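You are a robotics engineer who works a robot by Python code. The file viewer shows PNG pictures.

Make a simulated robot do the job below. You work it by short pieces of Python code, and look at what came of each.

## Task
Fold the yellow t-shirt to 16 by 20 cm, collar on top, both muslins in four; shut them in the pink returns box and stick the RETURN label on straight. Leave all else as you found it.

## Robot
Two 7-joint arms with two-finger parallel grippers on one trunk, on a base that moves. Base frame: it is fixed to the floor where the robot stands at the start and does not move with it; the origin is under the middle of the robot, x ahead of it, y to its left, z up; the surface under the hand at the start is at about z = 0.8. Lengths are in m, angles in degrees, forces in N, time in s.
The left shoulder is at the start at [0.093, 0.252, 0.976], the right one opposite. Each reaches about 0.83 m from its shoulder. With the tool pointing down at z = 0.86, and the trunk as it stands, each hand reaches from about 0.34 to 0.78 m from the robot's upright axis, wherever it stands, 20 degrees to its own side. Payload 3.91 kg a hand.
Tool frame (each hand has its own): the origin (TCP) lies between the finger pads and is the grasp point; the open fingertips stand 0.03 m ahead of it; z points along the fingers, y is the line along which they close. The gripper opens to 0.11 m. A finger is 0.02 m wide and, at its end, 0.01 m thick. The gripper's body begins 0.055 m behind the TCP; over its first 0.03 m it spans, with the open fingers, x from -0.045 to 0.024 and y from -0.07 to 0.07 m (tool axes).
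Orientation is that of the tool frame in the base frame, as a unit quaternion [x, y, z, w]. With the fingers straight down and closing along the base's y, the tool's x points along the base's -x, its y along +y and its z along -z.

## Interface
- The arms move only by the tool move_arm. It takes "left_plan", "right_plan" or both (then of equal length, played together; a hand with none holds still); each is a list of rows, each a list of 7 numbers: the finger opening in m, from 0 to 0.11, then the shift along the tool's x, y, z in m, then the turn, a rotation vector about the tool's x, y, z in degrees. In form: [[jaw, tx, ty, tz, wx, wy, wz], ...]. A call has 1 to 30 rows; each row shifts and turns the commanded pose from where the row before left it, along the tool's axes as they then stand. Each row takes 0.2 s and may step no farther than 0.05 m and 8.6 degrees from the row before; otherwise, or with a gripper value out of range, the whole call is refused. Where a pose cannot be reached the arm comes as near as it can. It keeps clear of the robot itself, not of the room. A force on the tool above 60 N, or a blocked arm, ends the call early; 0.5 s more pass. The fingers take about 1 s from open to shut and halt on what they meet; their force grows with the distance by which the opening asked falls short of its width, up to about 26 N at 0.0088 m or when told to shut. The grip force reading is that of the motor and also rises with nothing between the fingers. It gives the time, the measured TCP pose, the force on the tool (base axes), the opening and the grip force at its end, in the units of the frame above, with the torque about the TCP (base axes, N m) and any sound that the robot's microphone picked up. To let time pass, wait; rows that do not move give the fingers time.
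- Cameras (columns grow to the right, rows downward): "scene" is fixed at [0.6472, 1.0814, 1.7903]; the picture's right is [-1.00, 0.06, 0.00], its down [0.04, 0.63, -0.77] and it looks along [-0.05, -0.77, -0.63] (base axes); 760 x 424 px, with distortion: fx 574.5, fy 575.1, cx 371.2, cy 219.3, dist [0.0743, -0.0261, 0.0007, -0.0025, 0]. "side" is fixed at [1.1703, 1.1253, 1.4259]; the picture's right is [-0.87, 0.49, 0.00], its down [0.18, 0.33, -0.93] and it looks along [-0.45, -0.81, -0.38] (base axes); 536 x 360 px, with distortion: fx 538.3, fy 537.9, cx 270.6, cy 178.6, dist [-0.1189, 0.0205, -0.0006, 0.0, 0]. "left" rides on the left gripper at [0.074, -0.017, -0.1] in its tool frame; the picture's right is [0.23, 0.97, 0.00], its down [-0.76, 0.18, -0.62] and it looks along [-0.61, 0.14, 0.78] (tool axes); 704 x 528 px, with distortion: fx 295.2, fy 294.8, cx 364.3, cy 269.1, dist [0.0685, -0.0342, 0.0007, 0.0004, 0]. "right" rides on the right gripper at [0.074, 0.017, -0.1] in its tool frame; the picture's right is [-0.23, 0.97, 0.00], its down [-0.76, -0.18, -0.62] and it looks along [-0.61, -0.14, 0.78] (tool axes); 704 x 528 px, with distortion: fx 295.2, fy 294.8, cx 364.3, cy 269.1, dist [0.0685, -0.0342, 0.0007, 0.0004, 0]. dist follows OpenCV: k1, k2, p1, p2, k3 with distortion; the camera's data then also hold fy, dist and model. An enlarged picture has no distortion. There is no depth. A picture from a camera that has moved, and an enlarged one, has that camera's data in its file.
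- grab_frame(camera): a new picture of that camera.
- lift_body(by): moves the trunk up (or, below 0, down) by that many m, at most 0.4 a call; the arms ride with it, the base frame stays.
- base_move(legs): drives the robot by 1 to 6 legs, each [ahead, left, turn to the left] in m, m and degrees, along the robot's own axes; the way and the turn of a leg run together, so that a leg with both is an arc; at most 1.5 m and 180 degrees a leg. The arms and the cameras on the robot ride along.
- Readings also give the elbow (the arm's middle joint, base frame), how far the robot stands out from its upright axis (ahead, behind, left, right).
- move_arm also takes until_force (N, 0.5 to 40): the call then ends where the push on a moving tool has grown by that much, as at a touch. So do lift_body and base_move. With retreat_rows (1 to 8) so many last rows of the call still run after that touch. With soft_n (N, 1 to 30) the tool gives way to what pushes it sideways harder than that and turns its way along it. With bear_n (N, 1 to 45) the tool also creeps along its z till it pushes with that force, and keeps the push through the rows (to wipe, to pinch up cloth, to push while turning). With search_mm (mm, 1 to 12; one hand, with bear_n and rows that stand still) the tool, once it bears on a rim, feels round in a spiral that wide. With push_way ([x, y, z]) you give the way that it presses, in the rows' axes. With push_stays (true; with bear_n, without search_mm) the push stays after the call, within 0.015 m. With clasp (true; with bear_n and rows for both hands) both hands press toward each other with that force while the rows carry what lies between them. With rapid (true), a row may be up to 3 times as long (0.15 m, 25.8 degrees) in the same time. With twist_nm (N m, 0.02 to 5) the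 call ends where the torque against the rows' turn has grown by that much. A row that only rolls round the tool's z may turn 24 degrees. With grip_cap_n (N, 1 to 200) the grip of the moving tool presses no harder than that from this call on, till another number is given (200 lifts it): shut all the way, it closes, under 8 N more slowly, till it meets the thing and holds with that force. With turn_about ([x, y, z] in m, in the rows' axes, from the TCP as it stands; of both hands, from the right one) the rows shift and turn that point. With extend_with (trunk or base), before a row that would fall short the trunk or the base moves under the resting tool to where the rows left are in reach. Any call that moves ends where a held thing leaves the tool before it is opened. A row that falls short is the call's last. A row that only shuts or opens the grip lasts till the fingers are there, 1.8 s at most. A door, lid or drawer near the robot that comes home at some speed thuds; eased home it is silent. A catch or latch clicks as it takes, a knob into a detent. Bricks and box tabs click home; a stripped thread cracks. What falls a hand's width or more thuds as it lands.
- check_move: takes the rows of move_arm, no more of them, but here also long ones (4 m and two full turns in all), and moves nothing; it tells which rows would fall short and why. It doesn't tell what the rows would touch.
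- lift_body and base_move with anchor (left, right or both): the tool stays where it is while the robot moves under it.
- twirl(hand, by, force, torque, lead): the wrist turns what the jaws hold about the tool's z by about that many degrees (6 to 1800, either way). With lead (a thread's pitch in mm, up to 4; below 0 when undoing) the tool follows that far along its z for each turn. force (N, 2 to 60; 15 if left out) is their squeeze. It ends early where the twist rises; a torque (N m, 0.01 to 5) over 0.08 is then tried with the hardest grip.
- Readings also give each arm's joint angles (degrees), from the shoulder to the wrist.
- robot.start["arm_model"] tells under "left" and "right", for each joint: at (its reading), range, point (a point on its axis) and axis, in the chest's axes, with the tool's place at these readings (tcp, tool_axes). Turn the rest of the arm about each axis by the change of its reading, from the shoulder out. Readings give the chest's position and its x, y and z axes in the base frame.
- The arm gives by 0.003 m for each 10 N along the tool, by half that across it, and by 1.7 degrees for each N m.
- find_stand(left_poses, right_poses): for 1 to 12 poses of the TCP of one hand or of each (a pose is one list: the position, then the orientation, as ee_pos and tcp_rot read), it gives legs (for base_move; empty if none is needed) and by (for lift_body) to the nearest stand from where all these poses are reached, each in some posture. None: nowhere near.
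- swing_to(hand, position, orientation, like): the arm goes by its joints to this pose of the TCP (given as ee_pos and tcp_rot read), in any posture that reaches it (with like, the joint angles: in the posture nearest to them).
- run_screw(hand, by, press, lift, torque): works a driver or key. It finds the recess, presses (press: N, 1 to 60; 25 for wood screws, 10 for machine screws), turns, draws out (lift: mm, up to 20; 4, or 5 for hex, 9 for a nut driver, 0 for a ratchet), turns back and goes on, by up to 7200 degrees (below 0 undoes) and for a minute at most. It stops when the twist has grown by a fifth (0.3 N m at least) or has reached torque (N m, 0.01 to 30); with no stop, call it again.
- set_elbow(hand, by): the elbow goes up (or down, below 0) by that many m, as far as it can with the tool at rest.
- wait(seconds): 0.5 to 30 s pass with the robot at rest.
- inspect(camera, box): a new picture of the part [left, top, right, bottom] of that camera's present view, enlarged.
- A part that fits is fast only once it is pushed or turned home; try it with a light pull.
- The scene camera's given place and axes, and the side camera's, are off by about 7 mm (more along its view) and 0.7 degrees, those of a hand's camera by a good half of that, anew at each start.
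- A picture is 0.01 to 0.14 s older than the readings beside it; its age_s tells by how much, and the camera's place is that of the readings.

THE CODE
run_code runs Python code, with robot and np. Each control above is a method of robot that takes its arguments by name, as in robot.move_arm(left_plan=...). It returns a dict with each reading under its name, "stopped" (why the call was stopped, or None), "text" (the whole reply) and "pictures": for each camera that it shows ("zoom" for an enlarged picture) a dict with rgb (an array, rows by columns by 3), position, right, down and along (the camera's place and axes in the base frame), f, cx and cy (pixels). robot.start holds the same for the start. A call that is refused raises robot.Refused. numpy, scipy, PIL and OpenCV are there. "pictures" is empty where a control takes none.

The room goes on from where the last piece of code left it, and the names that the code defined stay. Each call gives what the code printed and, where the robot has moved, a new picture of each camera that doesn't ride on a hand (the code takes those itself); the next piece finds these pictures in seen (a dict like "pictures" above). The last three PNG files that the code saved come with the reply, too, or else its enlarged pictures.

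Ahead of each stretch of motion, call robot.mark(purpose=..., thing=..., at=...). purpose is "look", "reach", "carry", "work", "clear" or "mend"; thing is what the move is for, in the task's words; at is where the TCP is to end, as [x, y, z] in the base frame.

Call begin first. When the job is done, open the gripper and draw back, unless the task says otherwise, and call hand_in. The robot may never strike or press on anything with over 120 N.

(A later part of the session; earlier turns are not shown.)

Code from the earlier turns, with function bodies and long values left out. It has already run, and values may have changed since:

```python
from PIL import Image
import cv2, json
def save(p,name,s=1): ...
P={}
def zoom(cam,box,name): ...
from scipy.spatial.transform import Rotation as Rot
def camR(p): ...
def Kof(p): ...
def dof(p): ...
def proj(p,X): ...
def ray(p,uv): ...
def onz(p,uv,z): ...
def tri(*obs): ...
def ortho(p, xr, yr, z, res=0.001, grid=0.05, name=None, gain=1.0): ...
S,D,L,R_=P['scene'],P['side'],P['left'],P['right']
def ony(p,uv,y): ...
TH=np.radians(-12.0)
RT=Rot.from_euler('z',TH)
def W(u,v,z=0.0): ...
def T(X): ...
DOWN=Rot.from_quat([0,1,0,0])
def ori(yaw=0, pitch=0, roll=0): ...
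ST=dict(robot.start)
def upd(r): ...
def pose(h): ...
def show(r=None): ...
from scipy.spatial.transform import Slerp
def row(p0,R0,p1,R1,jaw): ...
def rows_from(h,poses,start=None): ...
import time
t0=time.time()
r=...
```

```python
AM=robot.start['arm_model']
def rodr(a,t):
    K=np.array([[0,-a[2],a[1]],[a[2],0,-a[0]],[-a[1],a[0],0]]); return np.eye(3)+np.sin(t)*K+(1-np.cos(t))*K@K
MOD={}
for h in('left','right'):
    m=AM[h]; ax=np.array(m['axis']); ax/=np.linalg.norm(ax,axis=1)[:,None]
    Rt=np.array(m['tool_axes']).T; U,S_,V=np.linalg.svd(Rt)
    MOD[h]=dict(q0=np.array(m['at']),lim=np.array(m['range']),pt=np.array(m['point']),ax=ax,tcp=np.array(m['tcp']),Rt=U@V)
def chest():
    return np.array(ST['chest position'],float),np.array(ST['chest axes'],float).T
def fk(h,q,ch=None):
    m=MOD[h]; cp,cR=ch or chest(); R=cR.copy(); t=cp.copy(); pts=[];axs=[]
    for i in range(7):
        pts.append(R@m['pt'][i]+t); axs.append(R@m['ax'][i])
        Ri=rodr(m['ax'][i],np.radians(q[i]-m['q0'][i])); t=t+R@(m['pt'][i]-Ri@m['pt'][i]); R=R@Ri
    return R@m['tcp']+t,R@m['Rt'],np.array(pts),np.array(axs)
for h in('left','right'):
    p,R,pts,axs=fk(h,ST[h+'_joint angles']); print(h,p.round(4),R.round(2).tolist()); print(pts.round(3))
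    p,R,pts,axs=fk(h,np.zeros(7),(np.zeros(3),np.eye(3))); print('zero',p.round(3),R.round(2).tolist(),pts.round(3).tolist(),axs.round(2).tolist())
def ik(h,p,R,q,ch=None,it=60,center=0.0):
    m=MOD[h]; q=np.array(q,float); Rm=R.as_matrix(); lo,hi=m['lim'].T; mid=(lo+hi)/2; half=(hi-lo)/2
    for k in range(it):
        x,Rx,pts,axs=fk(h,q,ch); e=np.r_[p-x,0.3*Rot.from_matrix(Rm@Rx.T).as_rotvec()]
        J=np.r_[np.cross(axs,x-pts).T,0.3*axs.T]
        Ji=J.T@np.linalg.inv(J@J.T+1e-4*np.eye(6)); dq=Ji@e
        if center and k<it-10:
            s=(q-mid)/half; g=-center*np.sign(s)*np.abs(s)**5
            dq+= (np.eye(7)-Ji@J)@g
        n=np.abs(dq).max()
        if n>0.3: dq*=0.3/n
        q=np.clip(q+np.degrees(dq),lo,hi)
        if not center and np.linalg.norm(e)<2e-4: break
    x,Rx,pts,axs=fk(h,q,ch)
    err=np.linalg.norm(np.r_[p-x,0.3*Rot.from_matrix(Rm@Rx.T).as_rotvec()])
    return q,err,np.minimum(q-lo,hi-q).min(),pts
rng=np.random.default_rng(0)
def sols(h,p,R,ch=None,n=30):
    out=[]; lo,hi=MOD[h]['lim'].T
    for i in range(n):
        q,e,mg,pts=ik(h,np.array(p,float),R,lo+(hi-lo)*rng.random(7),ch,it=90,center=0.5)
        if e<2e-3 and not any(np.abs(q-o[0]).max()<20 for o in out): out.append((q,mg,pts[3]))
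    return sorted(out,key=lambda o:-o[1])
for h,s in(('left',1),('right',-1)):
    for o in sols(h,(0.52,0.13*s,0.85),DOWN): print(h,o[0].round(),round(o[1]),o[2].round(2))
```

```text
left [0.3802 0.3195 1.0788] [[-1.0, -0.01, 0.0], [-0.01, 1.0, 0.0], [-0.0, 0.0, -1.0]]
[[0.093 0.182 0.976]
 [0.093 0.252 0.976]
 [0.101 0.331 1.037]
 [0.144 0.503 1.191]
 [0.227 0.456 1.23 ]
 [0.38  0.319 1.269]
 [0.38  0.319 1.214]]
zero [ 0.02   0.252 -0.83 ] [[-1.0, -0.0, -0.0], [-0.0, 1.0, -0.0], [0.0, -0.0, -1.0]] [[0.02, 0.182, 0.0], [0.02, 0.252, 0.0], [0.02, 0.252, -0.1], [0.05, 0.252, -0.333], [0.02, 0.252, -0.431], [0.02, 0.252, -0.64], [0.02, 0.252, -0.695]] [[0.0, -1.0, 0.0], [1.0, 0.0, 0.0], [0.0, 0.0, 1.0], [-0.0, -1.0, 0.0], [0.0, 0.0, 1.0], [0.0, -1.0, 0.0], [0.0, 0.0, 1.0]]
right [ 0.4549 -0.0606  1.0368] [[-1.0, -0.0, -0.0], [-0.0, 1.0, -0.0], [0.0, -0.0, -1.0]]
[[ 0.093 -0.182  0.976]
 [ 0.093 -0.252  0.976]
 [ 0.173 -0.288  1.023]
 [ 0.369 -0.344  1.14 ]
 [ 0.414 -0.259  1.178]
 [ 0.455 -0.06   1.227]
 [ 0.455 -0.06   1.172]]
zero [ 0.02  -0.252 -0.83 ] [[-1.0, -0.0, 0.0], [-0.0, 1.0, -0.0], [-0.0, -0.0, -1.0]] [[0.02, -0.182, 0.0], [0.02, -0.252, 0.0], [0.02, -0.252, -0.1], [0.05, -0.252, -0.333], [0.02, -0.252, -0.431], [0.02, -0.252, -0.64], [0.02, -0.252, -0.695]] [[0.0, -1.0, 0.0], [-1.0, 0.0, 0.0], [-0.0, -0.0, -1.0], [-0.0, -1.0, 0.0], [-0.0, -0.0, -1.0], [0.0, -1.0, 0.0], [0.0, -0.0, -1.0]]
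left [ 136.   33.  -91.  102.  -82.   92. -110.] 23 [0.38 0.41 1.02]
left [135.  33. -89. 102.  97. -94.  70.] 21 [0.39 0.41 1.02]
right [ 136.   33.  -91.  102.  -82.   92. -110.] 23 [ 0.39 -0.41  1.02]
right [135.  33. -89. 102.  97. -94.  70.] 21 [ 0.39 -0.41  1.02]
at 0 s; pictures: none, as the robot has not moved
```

```python
def PL(u,v,z,R): return list(W(u,v,z))+list(R.as_quat())
for nm,ps in [('low',[(0.41,0.83,0),(0.76,0.83,0)]),('low+tilt',[(0.41,0.83,0),(0.78,0.83,20)]),('high',[(0.41,0.83,0),(0.76,0.83,0),(0.6,1.22,45)]),('high2',[(0.41,0.83,0),(0.76,0.83,15),(0.45,1.22,45),(0.75,1.22,45)])]:
    r=robot.find_stand(left_poses=[PL(u,0.65,z,ori(0,p)) for u,z,p in ps],right_poses=[PL(u,0.41,z,ori(0,p)) for u,z,p in ps])
    print(nm,r['legs'],r['by'])
```

```text
low [[0.225, 0.525, 0.0], [0.0, 0.0, -15.0]] 0.1
low+tilt [[0.3, 0.225, 0.0], [0.0, 0.0, 15.0]] 0.2
high None None
high2 None None
at 0 s; pictures: scene, side
```

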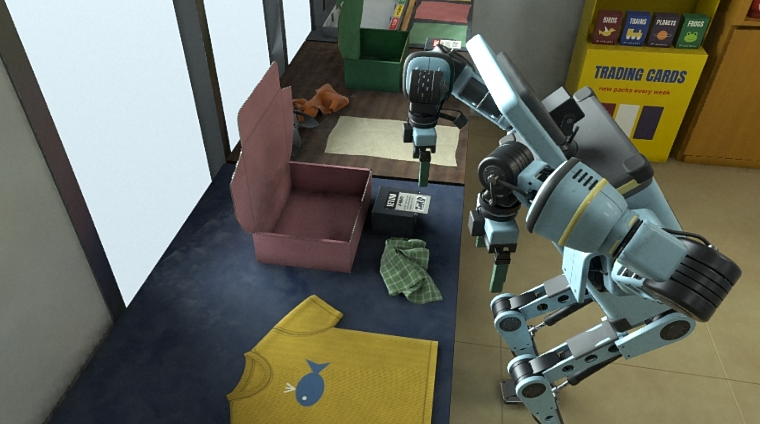

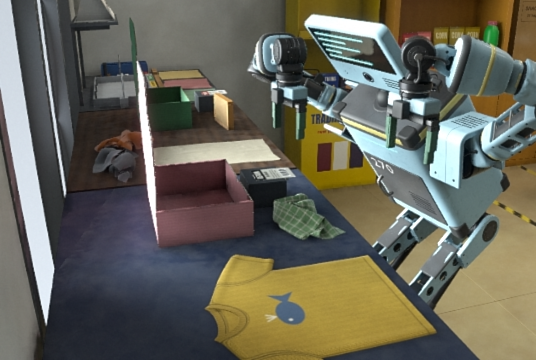

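```python
robot.mark(purpose='reach',thing='yellow t-shirt',at=[0.38,0.32,1.25])
upd(robot.lift_body(by=0.18)); show(); print(ST['chest position'],ST['chest axes'],ST['stands out'],ST['trunk travel left (down, up)'])
def grab(c,name=None,s=1.5):
    p=robot.grab_frame(camera=c)['pictures'][c]
    if name: save(p,name,s)
    return p
L1=grab('left','l.png'); R1=grab('right','r.png')
```

```text
t 2.8 stopped None base [0.0049, -0.0011, -0.1]
  left tcp(uvz) [0.3054 0.3917 1.2576] tip [0.3054 0.3917 1.2276] zax [-0.  0. -1.] yax [-0.22  0.98  0.  ] F [-0.2  0.1  0.1] jaw 0.11 0.0 q [18, 135, 34, 104, 139, -96, 35]
  right tcp(uvz) [0.4575 0.0358 1.2154] tip [0.4573 0.0357 1.1854] zax [-0.01 -0.   -1.  ] yax [-0.21  0.98 -0.  ] F [ 0.  -0.2  0.3] jaw 0.11 0.1 q [134, 17, -71, 86, -71, 115, -103]
[0.0421, 0.0001, 1.1603] [[0.9038, -0.0001, -0.428], [0.0, 1.0, -0.0001], [0.428, 0.0, 0.9038]] [0.5, 0.28, 0.56, 0.4] [-0.415, 0.099]
at 3 s; pictures: scene, side, l.png, r.png
```

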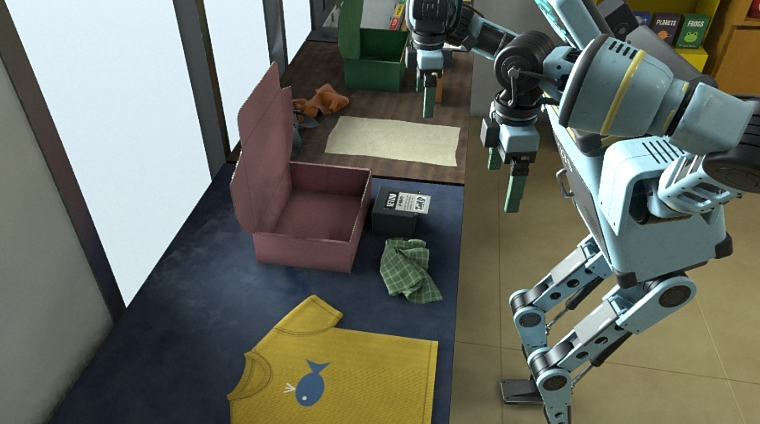

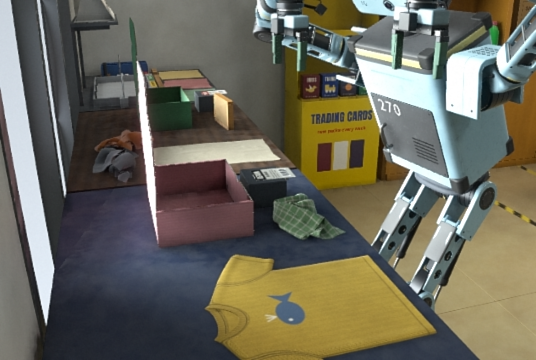

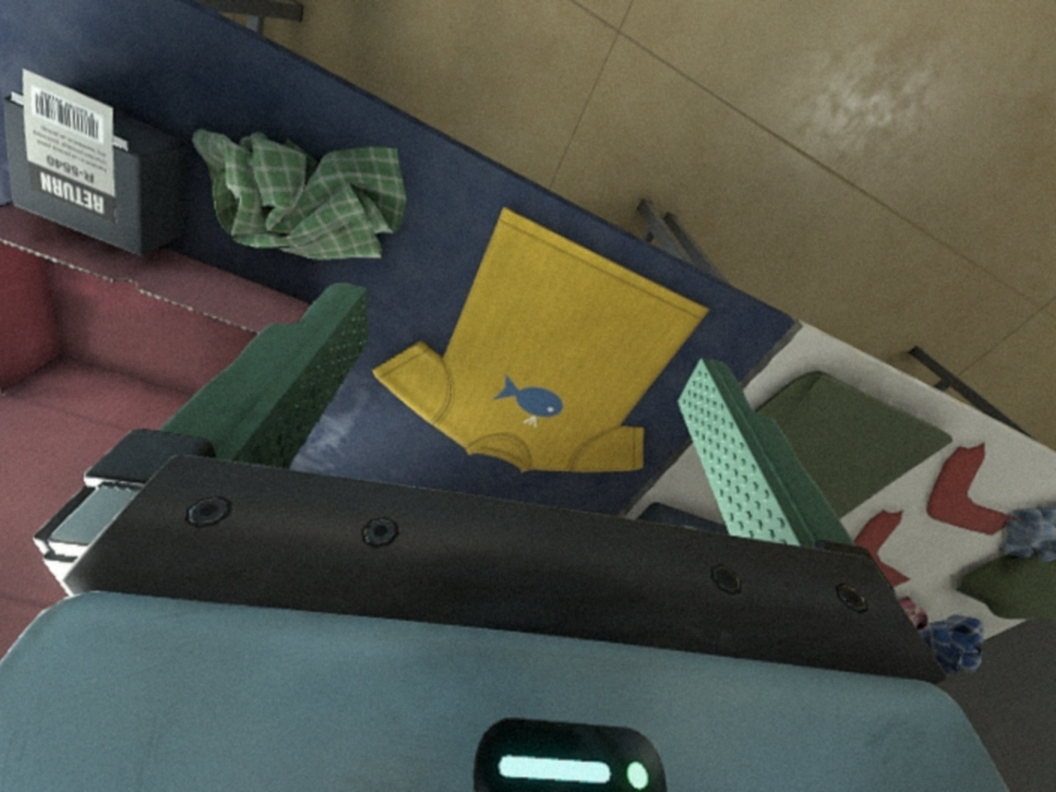

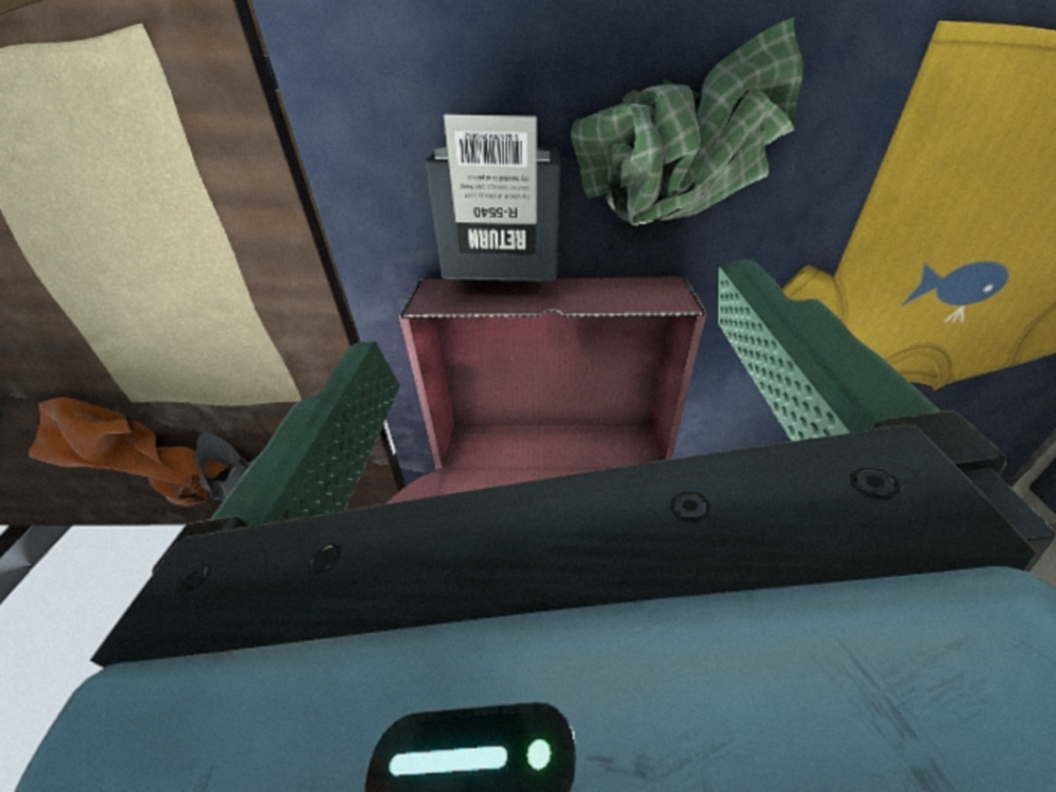

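```python
def ort(p,ur,vr,z=0.802,res=0.001,grid=0.05,name=None,gain=1.0,alpha=0.2):
    us=np.arange(ur[1],ur[0],-res); vs=np.arange(vr[1],vr[0],-res)
    U,V=np.meshgrid(us,vs,indexing='ij'); X=RT.apply(np.stack([U,V,np.full_like(U,z)],-1).reshape(-1,3)).reshape(U.shape+(3,))
    uv=proj(p,X).astype(np.float32)
    im=cv2.remap(p['rgb'],uv[...,0],uv[...,1],cv2.INTER_CUBIC)
    im=np.clip(im.astype(float)*gain,0,255).astype(np.uint8)
    if grid:
        ov=im.copy(); gu=np.arange(np.ceil(ur[0]/grid-1e-6)*grid,ur[1],grid); gv=np.arange(np.ceil(vr[0]/grid-1e-6)*grid,vr[1],grid)
        for x in gu:
            r=int(round((ur[1]-x)/res)); cv2.line(ov,(0,r),(im.shape[1],r),(255,255,255),1)
        for y in gv:
            c=int(round((vr[1]-y)/res)); cv2.line(ov,(c,0),(c,im.shape[0]),(255,255,255),1)
        im=cv2.addWeighted(im,1-alpha,ov,alpha,0)
        for x in gu:
            r=int(round((ur[1]-x)/res)); cv2.putText(im,'%.2f'%x,(2,r-2),0,0.4,(255,255,0),1)
        for y in gv:
            c=int(round((vr[1]-y)/res)); cv2.putText(im,'%.2f'%y,(c+2,12),0,0.4,(0,255,255),1)
    if name: Image.fromarray(im).save(name)
    return im
zl=robot.inspect(camera='left',box=[230,125,490,330])['pictures']['zoom']
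ort(zl,(0.32,0.9),(0.22,0.84),res=0.0007,name='o1.png');
ort(R1,(0.3,1.0),(-0.3,0.8),res=0.001,name='o2.png');
save(zl,'z1.png',1.5)
```

```text
at 3 s; pictures: o1.png, o2.png, z1.png
```

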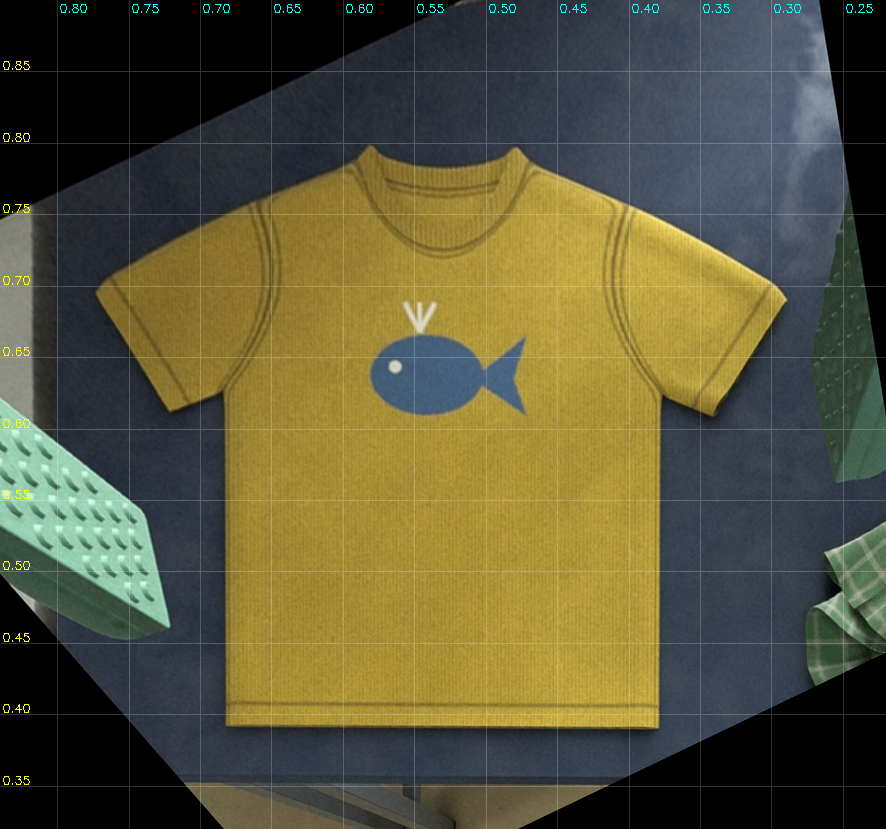

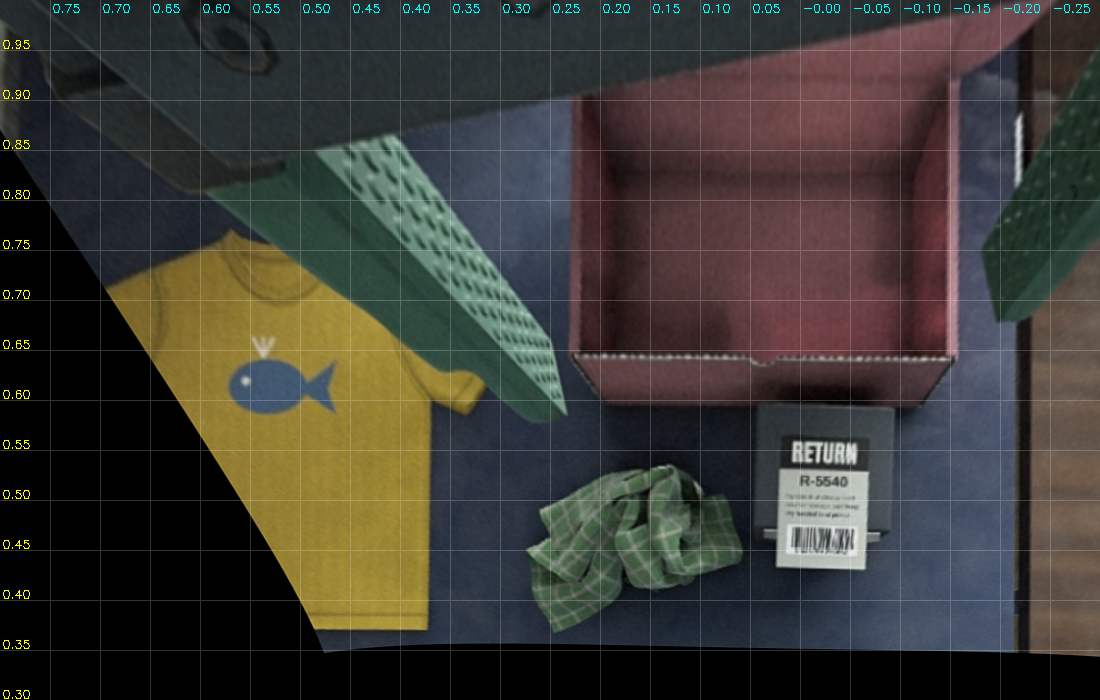

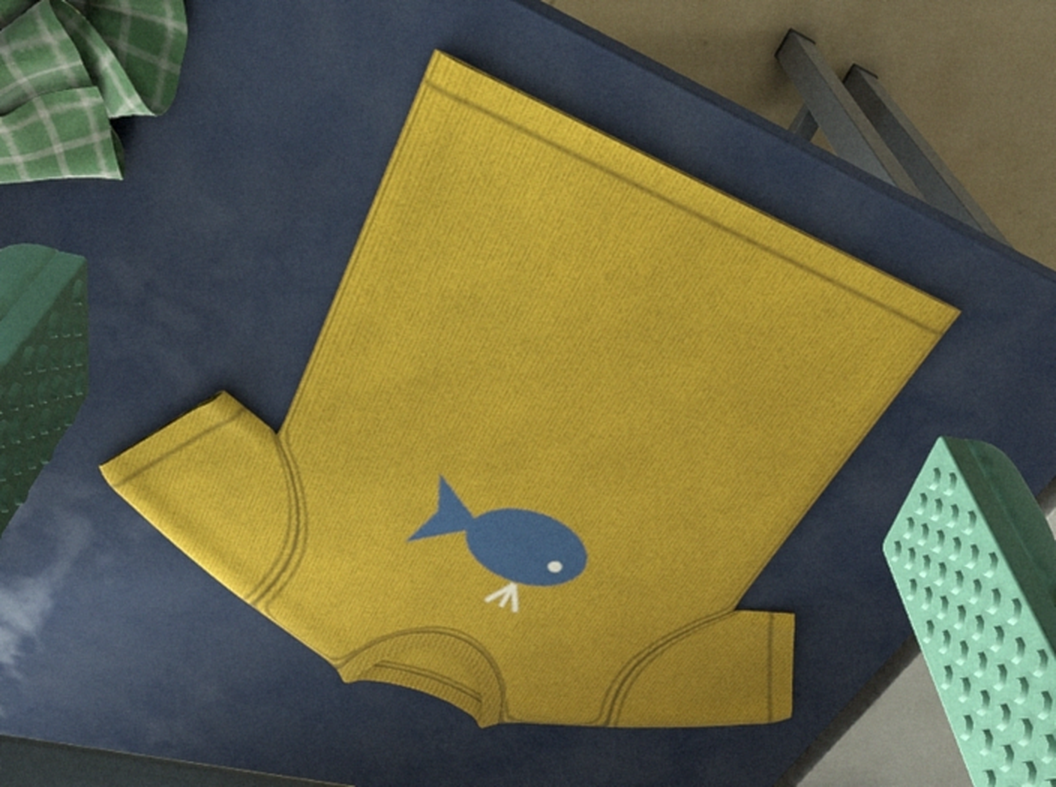

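```python
def tipcorners(h,w=None):
    p,R=pose(h); w=ST[h+'_gripper_width'] if w is None else w
    pts=[[sx*0.01,sy*(w/2+t),0.03] for sy in(-1,1) for sx in(1,-1) for t in(0,0.01)]
    return p+R.apply(pts)
def draw(p,X,s=1,col=(255,0,0),im=None,r=3):
    if im is None: im=cv2.resize(p['rgb'],None,fx=s,fy=s,interpolation=cv2.INTER_CUBIC)
    for i,uv in enumerate(proj(p,np.atleast_2d(X))):
        c=tuple(int(round((a+0.5)*s-0.5)) for a in uv)
        if abs(c[0])<5000: cv2.circle(im,c,r,col,1); 
    return im
ims=[];ZF={}
for h,boxes in(('left',[[190,170,280,238],[425,225,515,293]]),('right',[[195,212,285,280],[455,160,545,228]])):
    rowi=[]
    for k,b in enumerate(boxes):
        z=robot.inspect(camera=h,box=b)['pictures']['zoom']; ZF[h,k]=z
        rowi.append(draw(z,tipcorners(h)));print(h,k,z['rgb'].shape,z['f'],proj(z,tipcorners(h))[4*k:4*k+4].round(1).tolist())
    ims.append(np.hstack([cv2.resize(a,(704,528)) for a in rowi]))
Image.fromarray(np.vstack(ims)).save('z1.png')
```

```text
left 0 (525, 704, 3) 2293.0 [[455.3, 94.8], [278.5, 57.1], [457.1, 387.5], [295.0, 355.8]]
left 1 (525, 704, 3) 2285.8 [[379.0, 40.9], [517.4, 70.4], [252.6, 277.1], [382.0, 302.4]]
right 0 (525, 704, 3) 2289.4 [[462.0, 137.9], [323.0, 167.6], [588.6, 375.0], [458.8, 400.5]]
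right 1 (525, 704, 3) 2296.6 [[198.6, 166.7], [375.3, 129.0], [196.7, 460.0], [358.7, 428.2]]
at 3 s; pictures: z1.png
```

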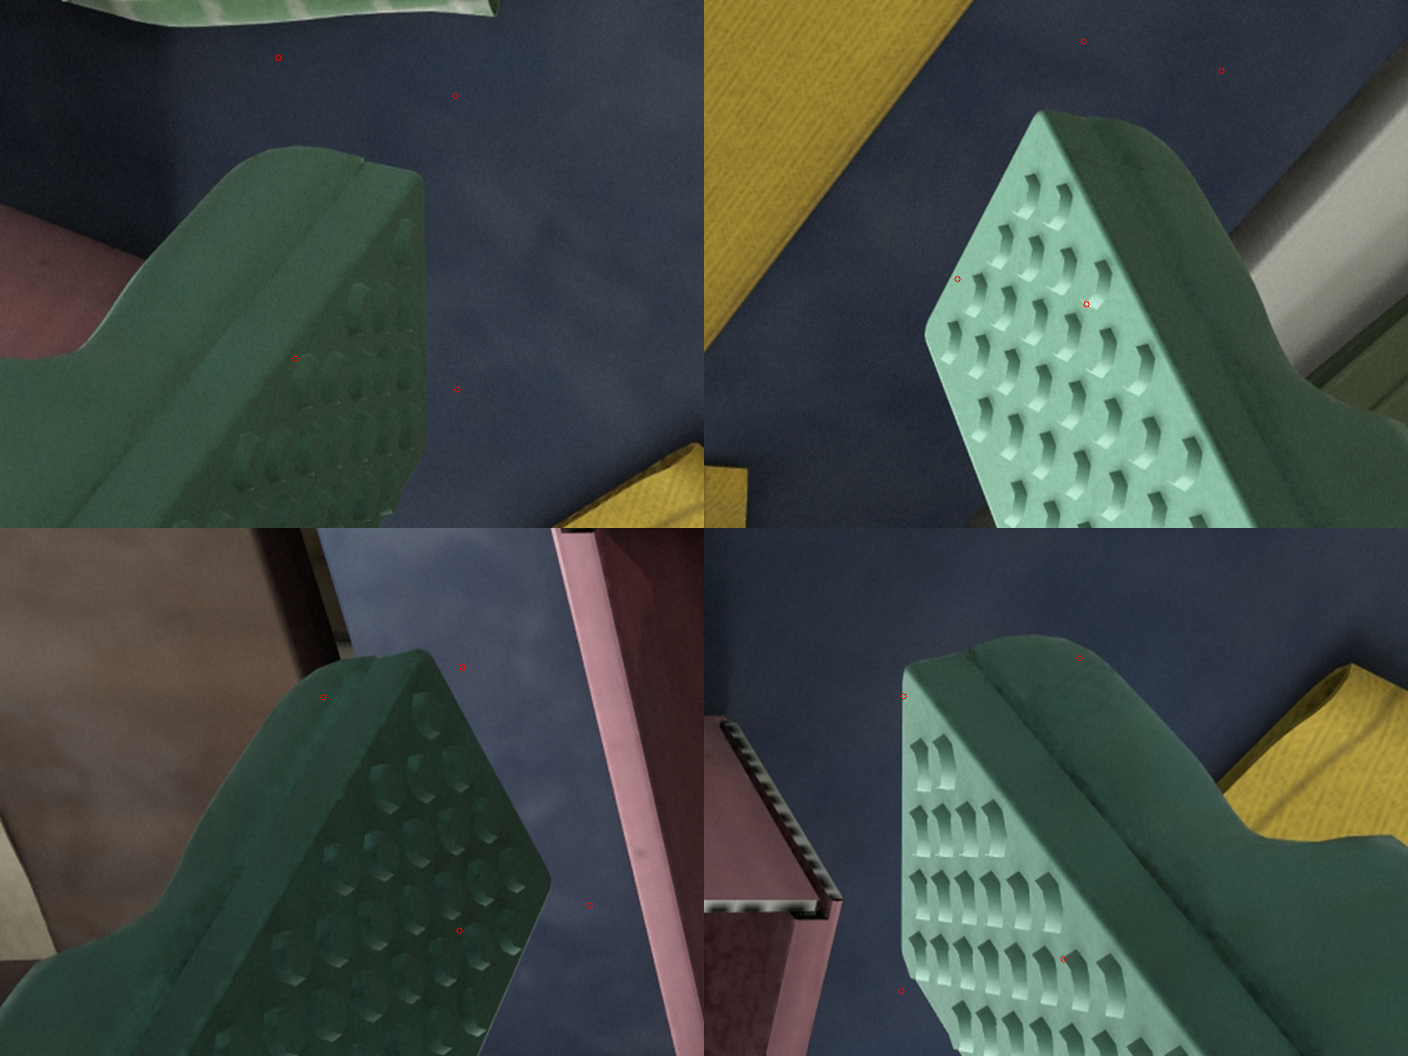

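```python
from scipy.optimize import least_squares
def patch(p,c,half=0.03,res=0.0005):
    g=np.arange(-half,half+1e-9,res); U,V=np.meshgrid(c[0]-g,c[1]-g,indexing='ij')
    X=RT.apply(np.stack([U,V,np.full_like(U,c[2])],-1).reshape(-1,3)).reshape(U.shape+(3,))
    uv=proj(p,X).astype(np.float32); H,Wd=p['rgb'].shape[:2]
    ok=(uv[...,0]>0)&(uv[...,0]<Wd-1)&(uv[...,1]>0)&(uv[...,1]<H-1)
    im=cv2.remap(p['rgb'],uv[...,0],uv[...,1],cv2.INTER_CUBIC).astype(np.float32)
    return cv2.GaussianBlur(im[...,0]*0.5+im[...,1]*0.5,(0,0),1.5),ok
def match(ref,p,c,half=0.015,srch=0.028,res=0.0005):
    t,ok1=patch(ref,c,half,res); s,ok=patch(p,c,half+srch,res)
    m=cv2.matchTemplate(s,t,cv2.TM_CCOEFF_NORMED); i,j=np.unravel_index(m.argmax(),m.shape); n=t.shape[0]
    if not ok1.all() or not ok[i:i+n,j:j+n].all(): return None,0
    k=(m.shape[0]-1)/2; cc=np.array([c[0]-(i-k)*res,c[1]-(j-k)*res,c[2]])
    return cc,float(m.max())
feat={'hemR':(0.390,0.379),'hemL':(0.392,0.682),'pitR':(0.625,0.378),'pitL':(0.627,0.683),'slvR':(0.691,0.29),'slvL':(0.696,0.773),'slvR2':(0.609,0.341),'slvL2':(0.612,0.722),'colR':(0.795,0.479),'colL':(0.797,0.581),'eye':(0.643,0.564),'tail':(0.638,0.495),'spout':(0.675,0.547)}
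VIEW={'L0':P['left'],'L1':L1,'R0':P['right'],'R1':R1,'S':P['scene'],'D':P['side']}
OBS=[];X0={}
for nm,(u,v) in feat.items():
    c=np.array([u,v,0.804]); X0[nm]=W(*c)
    for k,p in VIEW.items():
        cc,sc=match(zl,p,c)
        if cc is not None and sc>0.93: OBS.append((k,nm,proj(p,W(*cc)))); print(nm,k,((cc-c)[:2]*1000).round(1),round(sc,2),end=' | ')
    print()
# label features
print(tri((R1,(445/1.5,115/1.5)),(P['right'],(382/1.5,157/1.5)),(L1,(23/1.5,69/1.5)),(S,(433,196))))
```

```text
hemR L0 [-2.  -2.5] 0.99 | hemR L1 [-0.5 -1. ] 0.99 | hemR S [-9.  8.] 0.99 | hemR D [-10.   9.] 0.98 | 
hemL L0 [-3.  -2.5] 0.98 | hemL L1 [-1.  -1.5] 0.99 | hemL D [-6.   2.5] 0.97 | 
pitR L0 [-1.5 -2.5] 0.98 | pitR L1 [-0.5 -1.5] 0.97 | pitR R0 [-22.5 -11. ] 0.98 | pitR R1 [-22.5  -9. ] 0.98 | pitR S [-10.5   4.5] 0.98 | pitR D [-12.    7.5] 0.97 | 
pitL L1 [-1.5 -1.5] 0.96 | 
slvR L0 [-2.  -2.5] 0.98 | slvR L1 [-0.5 -1.5] 0.97 | slvR S [-14.5   2. ] 0.98 | slvR D [-19.    4.5] 0.95 | 
slvL L1 [-1. -1.] 0.98 | 
slvR2 L0 [-2.5 -3. ] 0.98 | slvR2 L1 [-1.  -2.5] 0.97 | slvR2 R0 [-21.  -7.] 0.95 | slvR2 R1 [-23.5  -9.5] 0.96 | slvR2 S [-13.    0.5] 0.98 | slvR2 D [-16.5  -0.5] 0.94 | 
slvL2 L0 [-2.  -1.5] 0.98 | slvL2 L1 [-1.  -1.5] 0.98 | 
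colR L1 [-0.5 -2. ] 0.97 | colR S [-12.5   0. ] 0.99 | colR D [-18.    2.5] 0.98 | 
colL L1 [-0.5 -1.5] 0.97 | colL R1 [-28.  -13.5] 0.95 | colL S [-12.  -2.] 0.99 | colL D [-18.  -1.] 0.99 | 
eye L0 [-2.  -2.5] 0.97 | eye L1 [-1.  -1.5] 0.95 | eye R1 [-23.5 -10.5] 0.98 | eye S [-9.5  0. ] 0.99 | eye D [-14.   -0.5] 0.97 | 
tail L0 [-2.  -2.5] 0.98 | tail L1 [-1.  -1.5] 0.97 | tail R1 [-23.5  -9.5] 0.98 | tail S [-10.5   1.5] 0.98 | tail D [-14.   2.] 0.97 | 
spout L1 [-1.  -1.5] 0.96 | spout R1 [-24.5 -10.5] 0.98 | spout S [-10.5   0. ] 0.99 | spout D [-15.   0.] 0.97 | 
(array([ 0.4101, -0.1353,  0.8709]), [0.0048, 0.0051, 0.015, 0.0085])
at 3 s; pictures: none, as the robot has not moved
```

```python
def fix(p):
    q=dict(p)
    if not q.get('fixed'): q['cx']=p['cx']-0.5; q['cy']=p['cy']-0.5; q['fixed']=True
    return q
def adj(p,d):
    q=fix(p); R=camR(p) # rows right,down,along
    q['position']=p['position']+R.T@d[:3]
    R2=(R.T@Rot.from_rotvec(d[3:]).as_matrix()).T
    q['right'],q['down'],q['along']=R2
    return q
VIEW={k:fix(v) for k,v in VIEW.items()}
CAMOF={'L0':'left','L1':'left','R0':'right','R1':'right','S':'scene','D':'side'}
OBS2=list(OBS)
# label and cream cloth features through patches, reference R1
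def addfeat(nm,ref,px,z,views,thr=0.85,half=0.015):
    c=T(onz(VIEW[ref],px,z)); X0[nm]=W(*c)
    for k in views:
        cc,sc=match(VIEW[ref],VIEW[k],c,half=half,srch=0.032)
        if cc is not None and sc>thr: OBS2.append((k,nm,proj(VIEW[k],W(*cc)))); print(nm,k,((cc-c)[:2]*1000).round(1),round(sc,2),end=' | ')
    print()
addfeat('labRET','R1',(497/1.5,240/1.5),0.87,VIEW,0.8,0.025)
addfeat('labBar','R1',(492/1.5,148/1.5),0.872,VIEW,0.7,0.025)
addfeat('cr1','R1',(143/1.5,24/1.5),0.8,['R1','S','D'],0.9)
addfeat('cr2','R1',(298/1.5,400/1.5),0.8,['R1','S','D'],0.9,0.01)
addfeat('cr3','R1',(130/1.5,401/1.5),0.8,['R1','S','D'],0.9,0.01)
addfeat('grA','R1',(794/1.5,18/1.5),0.803,VIEW,0.85,0.01)
FT={('left',0):[(424,171),(427,447.5)],('left',1):[(336,107.5),(219,331)],('right',0):[(427,119.5),(553,352)],('right',1):[(199,136),(197,424.5)]}
FTX={h:tipcorners(h) for h in('left','right')}
names=sorted({o[1] for o in OBS2 if sum(b[1]==o[1] for b in OBS2)>1}); cams=['left','right','scene','side']; hv=['L0','L1','R0','R1']
def res(x,verbose=False):
    d=dict(zip(cams,x[:24].reshape(4,6))); e=dict(zip(hv,x[24:48].reshape(4,6))); X=dict(zip(names,x[48:].reshape(-1,3))); r=[]
    V={k:adj(v,d[CAMOF[k]]+(e[k] if k in e else 0)) for k,v in VIEW.items()}
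    for k,nm,uv in OBS2:
        if nm in X: r+=list((proj(V[k],X[nm])-uv)/0.5)
    n1=len(r)
    for (h,k),px in FT.items():
        r+=list(((proj(adj(ZF[h,k],d[h]),FTX[h][[4*k,4*k+2]])-np.array(px))/6).ravel())
    n2=len(r)
    for c in cams:
        s=(0.003,0.005) if c in('left','right') else (0.006,0.009)
        r+=list(d[c][:3]/s[0])+list(d[c][3:]/s[1])
    for k in hv: r+=list(e[k][:3]/0.002)+list(e[k][3:]/0.004)
    zs=[X[n][2] for n in names if n in feat]
    r+=[(z-np.mean(zs))/0.002 for z in zs]
    if verbose:
        r_=np.array(r); print('rms',r_[:n1].std(),'tips',r_[n1:n2].round(1))
        for c in cams: print(c,(d[c][:3]*1000).round(1),np.degrees(d[c][3:]).round(2))
        for k in hv: print(k,(e[k][:3]*1000).round(1),np.degrees(e[k][3:]).round(2))
        for n in names: print(n,T(X[n]).round(4))
    return np.array(r)
x0=np.r_[np.zeros(48),np.concatenate([X0[n] for n in names])]
sol=least_squares(res,x0,loss='soft_l1',f_scale=2.0,x_scale=0.01); res(sol.x,True)
CAL=dict(zip(cams,sol.x[:24].reshape(4,6)))
```

```text
labRET L1 [21.  2.] 0.99 | labRET R0 [ 1.5 -1. ] 0.98 | labRET R1 [0. 0.] 1.0 | labRET S [2.5 9.5] 0.92 | labRET D [ 1.5 16. ] 0.88 | 
labBar L1 [19.5  4. ] 0.95 | labBar R0 [ 1.  -0.5] 0.92 | labBar R1 [0. 0.] 1.0 | labBar S [ 3.5 13. ] 0.79 | labBar D [ 6. 21.] 0.78 | 
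cr1 R1 [0. 0.] 1.0 | cr1 S [ 0. 23.] 0.98 | cr1 D [ 6. 32.] 0.94 | 
cr2 R1 [0. 0.] 1.0 | cr2 S [-0.5 16. ] 0.97 | 
cr3 R1 [0. 0.] 1.0 | cr3 S [-4.5 18.5] 0.99 | 
grA L0 [16.5  5.5] 0.99 | grA L1 [18.5  7. ] 0.99 | grA R1 [0. 0.] 1.0 | grA S [ 8. 18.] 0.99 | grA D [13. 24.] 0.96 | 
rms 0.34450409843290153 tips [-0.  -0.2  0.3  1.2  0.2 -1.1 -0.4  0.3 -0.4 -0.7  0.8  0.9 -0.2 -1.3
 -0.1  1. ]
left [ 2.8 -2.8 -1.1] [ 0.47 -0.18  0.16]
right [1.2 0.4 3.1] [-0.28 -0.02  0.15]
scene [ 5.  -0.8  5.3] [ 0.25 -0.22 -0.48]
side [-0.7 -2.9 -5.7] [ 0.17 -0.22 -0.12]
L0 [ 0.5 -1.3 -1. ] [ 0.09 -0.1   0.16]
L1 [-0.2 -1.1 -0.8] [ 0.2  -0.07  0.14]
R0 [0.9 1.2 1.2] [-0.12  0.01  0.04]
R1 [0.4 1.  0.8] [-0.08 -0.03  0.12]
colL [0.7812 0.5728 0.8028]
colR [0.7796 0.4722 0.8025]
cr1 [ 0.3659 -0.312   0.7994]
cr2 [ 0.7844 -0.3323  0.7972]
cr3 [ 0.7802 -0.5684  0.7982]
eye [0.6296 0.5569 0.8037]
grA [0.3769 0.2516 0.7996]
hemL [0.3822 0.6769 0.8028]
hemR [0.3788 0.3757 0.8032]
labBar [ 0.4554 -0.0097  0.8732]
labRET [ 0.5326 -0.0128  0.8732]
pitR [0.6127 0.3729 0.8017]
slvL2 [0.5996 0.7138 0.8035]
slvR [0.6748 0.2854 0.8045]
slvR2 [0.5942 0.3351 0.8052]
spout [0.6609 0.5401 0.8037]
tail [0.6245 0.4889 0.8035]
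at 3 s; pictures: none, as the robot has not moved
```

```python
def grab(c,name=None,s=1.5):
    p=adj(robot.grab_frame(camera=c)['pictures'][c],CAL[c])
    if name: save(p,name,s)
    return p
def zoom(c,box,name=None,s=1):
    p=adj(robot.inspect(camera=c,box=[int(b) for b in box])['pictures']['zoom'],CAL[c])
    if name: save(p,name,s)
    return p
def leg_to(u,v,head=-12.0):
    x,y,hd=ST['robot x, y, heading']; g=W(u,v); dth=head-hd
    d=Rot.from_euler('z',-(hd+dth/2),degrees=True).apply([g[0]-x,g[1]-y,0])/np.sinc(np.radians(dth/2)/np.pi)
    return [float(d[0]),float(d[1]),float(dth)]
lg=leg_to(0.125,0.525); print(lg)
robot.mark(purpose='reach',thing='yellow t-shirt',at=list(W(0.5,0.85,1.25)))
upd(robot.base_move(legs=[lg])); show(); print(T(ST['robot x, y, heading'][:2]+[0]),ST['text'][-200:])
L2=grab('left','l.png'); R2=grab('right','r.png')
```

```text
[0.1740724345653821, 0.5107089878684756, -11.9]
t 8.0 stopped None base [0.2161, 0.4977, -10.6]
  left tcp(uvz) [0.4817 0.8606 1.2589] tip [0.4818 0.8606 1.2289] zax [ 0.  0. -1.] yax [-0.03  1.    0.  ] F [-0.2 -0.2 -0.2] jaw 0.11 0.1 q [18, 135, 34, 104, 139, -96, 35]
  right tcp(uvz) [0.566  0.4829 1.2168] tip [0.5659 0.4828 1.1868] zax [-0. -0. -1.] yax [-0.03  1.   -0.  ] F [ 0.  -0.2 -0.1] jaw 0.11 0.1 q [135, 17, -71, 86, -71, 115, -103]
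[0.10790005 0.53175378 0.        ] ading: [0.2161, 0.4977, -10.6]
stands out: [0.5, 0.28, 0.56, 0.4]
chest position: [0.2593, 0.4893, 1.1605]
chest axes: [[0.8886, -0.1656, -0.4277], [0.1833, 0.9831, 0.0002], [0.4204, -0.0785, 0.9039]]
at 8 s; pictures: scene, side, l.png, r.png
```

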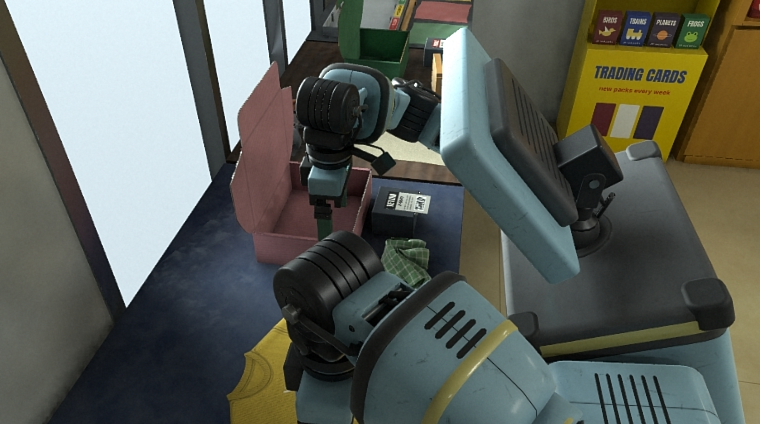

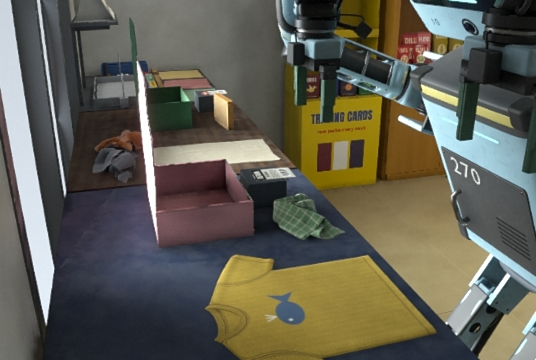

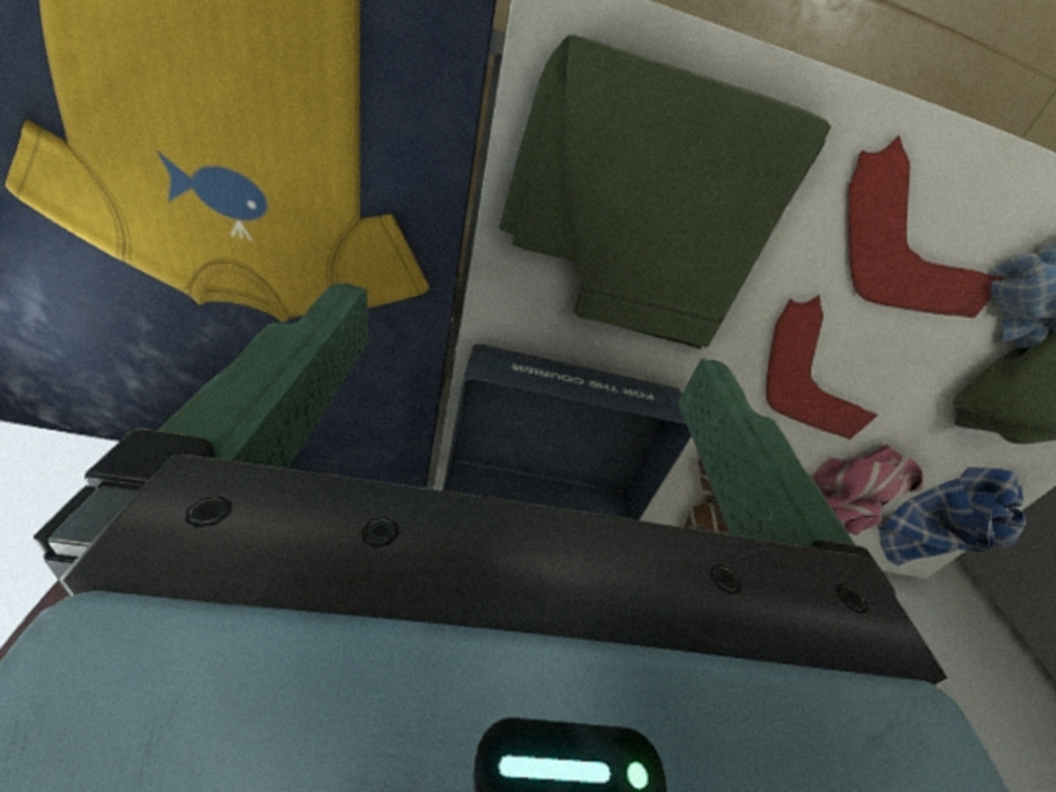

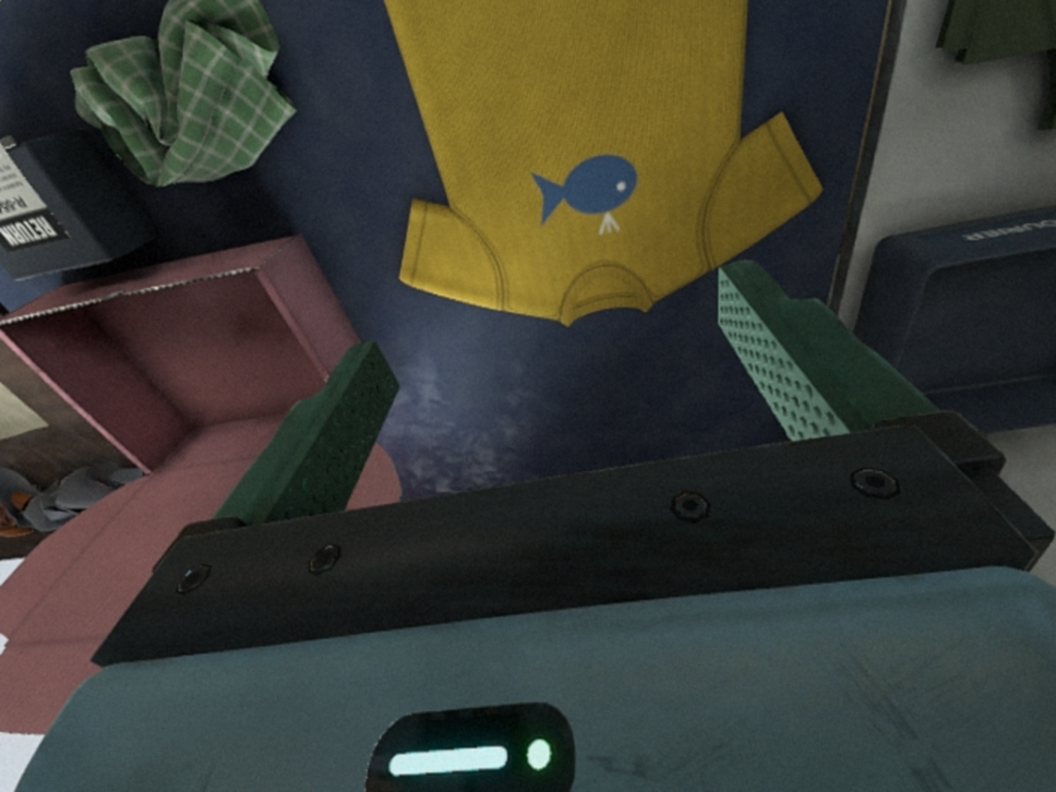

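```python
XF={n:sol.x[48:].reshape(-1,3)[i] for i,n in enumerate(names)}
REF=adj(VIEW['L1'],CAL['left']+sol.x[24:48].reshape(4,6)[1])
for nm in feat:
    c=np.array([*(np.array(feat[nm])+[-0.012,-0.006]),0.8035]); s=nm+' '
    for k,p in(('L',L2),('R',R2)):
        cc,sc=match(REF,p,c)
        if cc is not None and sc>0.9: s+='%s %s %.2f | '%(k,((cc-c)[:2]*1000).round(1),sc)
    print(s,c)
z=zoom('right',[30,0,220,140],'z1.png')
z=zoom('left',[440,130,704,400],'z2.png')
```

```text
hemR  [0.378  0.373  0.8035]
hemL  [0.38   0.676  0.8035]
pitR L [ 5.  -1.5] 0.99 | R [-2. -4.] 0.99 |  [0.613  0.372  0.8035]
pitL L [ 1.5 -3.5] 0.98 | R [-4.5 -6. ] 0.98 |  [0.615  0.677  0.8035]
slvR R [-3.  -3.5] 0.99 |  [0.679  0.284  0.8035]
slvL L [ 0. -4.] 0.99 | R [-7.  -6.5] 0.98 |  [0.684  0.767  0.8035]
slvR2 L [ 5.  -5.5] 0.99 | R [-2.5 -5. ] 0.99 |  [0.597  0.335  0.8035]
slvL2 L [ 0. -5.] 0.99 | R [-6. -6.] 0.98 |  [0.6    0.716  0.8035]
colR L [ 2.5 -1. ] 0.98 | R [-5. -3.] 0.99 |  [0.783  0.473  0.8035]
colL R [-6. -4.] 0.98 |  [0.785  0.575  0.8035]
eye L [ 2.  -3.5] 0.98 | R [-5. -5.] 0.98 |  [0.631  0.558  0.8035]
tail L [ 2.5 -3. ] 0.99 | R [-4. -5.] 0.99 |  [0.626  0.489  0.8035]
spout L [ 2. -3.] 0.98 | R [-5.  -4.5] 0.98 |  [0.663  0.541  0.8035]
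at 8 s; pictures: z1.png, z2.png
```

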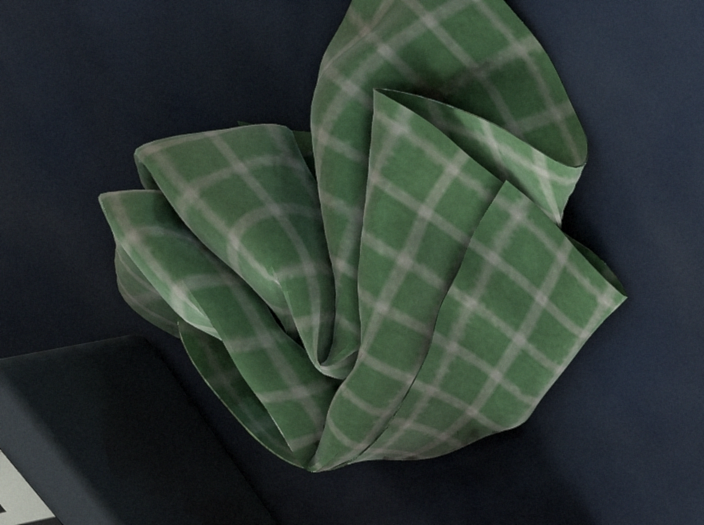

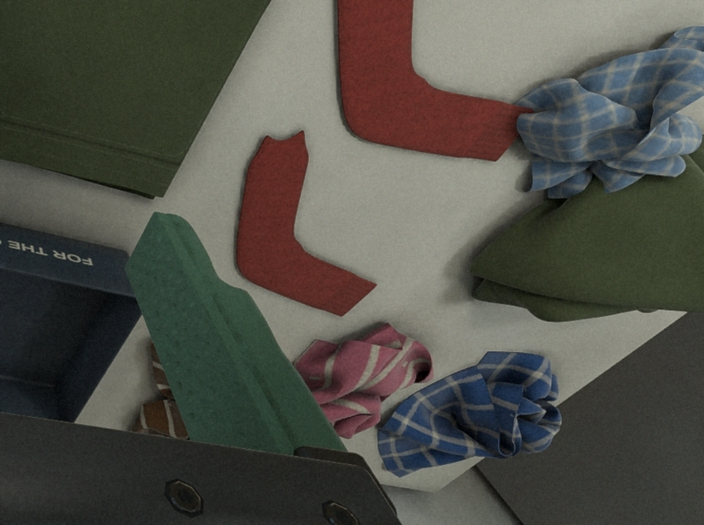

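```python
from scipy.interpolate import PchipInterpolator, CubicSpline
from scipy.spatial.transform import RotationSpline
def O(yaw=0,pu=0,pv=0):
    # yaw about vertical, then lean: pu>0 fingers point to +u, pv>0 fingers point to +v (table frame)
    a=np.radians(np.array([pv,-pu,0.0])); return RT*Rot.from_rotvec(a)*Rot.from_euler('z',yaw,degrees=True)*DOWN
def tip(h):
    p,R=pose(h); return T(p+R.apply([0,0,0.03]))
def tcp_of(t,R): return W(*t)-R.apply([0,0,0.03])
JAW={'left':0.11,'right':0.11}
def path(wps,step=0.035,rstep=7.0,n=None,ease=True,starts=None):
    """wps: hand -> list of (tip uvz, Rot or None, jaw or None); equal lengths. Returns hand -> list of (tcp,R,jaw)"""
    K={}
    for h,w in wps.items():
        if starts and h in starts: t0,R0,j0=starts[h]
        else: t0,R0,j0=tip(h),pose(h)[1],JAW[h]
        ts,Rs,js=[np.array(t0,float)],[R0],[j0]
        for t,R,j in w:
            ts.append(ts[-1] if t is None else np.array(t,float)); Rs.append(Rs[-1] if R is None else R); js.append(js[-1] if j is None else j)
        K[h]=(np.array(ts),Rs,np.array(js))
    m=len(next(iter(K.values()))[0])-1
    d=np.array([max(max(np.linalg.norm(K[h][0][i+1]-K[h][0][i])/step,np.degrees((K[h][1][i].inv()*K[h][1][i+1]).magnitude())/rstep,0.3) for h in K) for i in range(m)])
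    s=np.r_[0,np.cumsum(d)]
    N=n or int(np.ceil(s[-1]+(1.5 if ease else 0)))
    while True:
        w=np.ones(N)
        if ease and N>=4: w[0]=w[-1]=0.45; w[1]=w[-2]=0.85
        ss=np.clip(np.cumsum(w)/w.sum()*s[-1],0,s[-1]); out={}; ok=True
        for h,(ts,Rs,js) in K.items():
            tt=PchipInterpolator(s,ts)(ss); RR=Slerp(s,Rot.concatenate(Rs))(ss); jj=np.interp(ss,s,js)
            out[h]=[(tcp_of(tt[i],RR[i]),RR[i],jj[i]) for i in range(N)]
            r=np.array(rows_from(h,out[h],(tcp_of(ts[0],Rs[0]),Rs[0])))
            if np.linalg.norm(r[:,1:4],axis=1).max()>0.049 or np.linalg.norm(r[:,4:],axis=1).max()>8.5: ok=False
        if ok: return out
        N+=1
def sim(h,poses,q=None,ch=None,verbose=True):
    q=np.array(ST[h+'_joint angles'] if q is None else q,float); Q=[];E=[];M=[];EL=[]
    for p,R,j in poses:
        q,e,mg,pts=ik(h,p,R,q,ch,it=18,center=0.15); Q.append(q);E.append(e);M.append(mg);EL.append(T(pts[3]))
    Q=np.array(Q)
    if verbose: print(h,'maxerr %.4f at %d'%(max(E),np.argmax(E)),'min margin %.0f at %d'%(min(M),np.argmin(M)),'qmin',Q.min(0).round(),'qmax',Q.max(0).round(),'elbow zmin %.2f'%np.array(EL)[:,2].min())
    return Q
def check(pl):
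    r=robot.check_move(**{h+'_plan':rows_from(h,p)[:30] for h,p in pl.items()}); print(r['text']); return r
def run(pl,quiet=False,**kw):
    N=len(next(iter(pl.values()))); nch=int(np.ceil(N/30)); b=np.linspace(0,N,nch+1).round().astype(int)
    for a,c in zip(b[:-1],b[1:]):
        plans={h+'_plan':rows_from(h,p[a:c]) for h,p in pl.items()}
        for rr in plans.values():
            n=np.linalg.norm(rr[0][1:4]); 
            if n>0.05 and not kw.get('rapid'): raise RuntimeError('first row too long')
        r=upd(robot.move_arm(**plans,**kw))
        for h,p in pl.items(): JAW[h]=p[c-1][2]
        extra=[l for l in r['text'].split('\n') if l.split(':')[0] not in robot.start]
        if extra: print('>>',extra)
        if r['stopped']: break
    if not quiet: show()
    return r
for h,v in(('left',0.635),('right',0.415)):
    for o in sols(h,tcp_of((0.70,v,0.90),O(-90)),O(-90),n=16): print(h,o[0].round(),round(o[1]),T(o[2]).round(2))
def flip(v):
    return [((0.712,v,0.80),O(-90),0),((0.715,v,0.92),O(-90,8),0),((0.745,v,1.06),O(-90,22),0),((0.775,v,1.135),O(-90,30),0),((0.70,v,1.085),O(-90,25),0),((0.57,v,0.97),O(-90,12),0),((0.44,v,0.81),O(-90,0),0)]
for h,v,q in(('left',0.635,[120,25,-80,70,97,-94,-20]),('right',0.415,[120,25,-80,70,-82,92,-20])):
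    pl=path({h:flip(v)},starts={h:((0.70,v,0.90),O(-90),0.04)}); sim(h,pl[h],q)
```

```text
left [117.  16. -98.  70. -86.  83. 142.] 30 [0.49 0.86 1.16]
left [113.  17. -91.  70.  88. -87. -38.] 28 [0.49 0.86 1.14]
right [116.  23. -97.  76. -88.  84. -36.] 31 [0.5  0.19 1.15]
right [111.  23. -89.  76.  87. -88. 144.] 27 [0.5  0.18 1.13]
left maxerr 0.0000 at 22 min margin 16 at 27 qmin [ 102.   13. -103.   61.   70.  -89.  -42.] qmax [131.  31. -84. 128.  85. -80.   8.] elbow zmin 1.08
right maxerr 0.0000 at 16 min margin 13 at 26 qmin [ 104.   20. -104.   68. -111.   77.  -40.] qmax [135.  37. -90. 131. -93.  87.   9.] elbow zmin 1.09
at 8 s; pictures: none, as the robot has not moved
```

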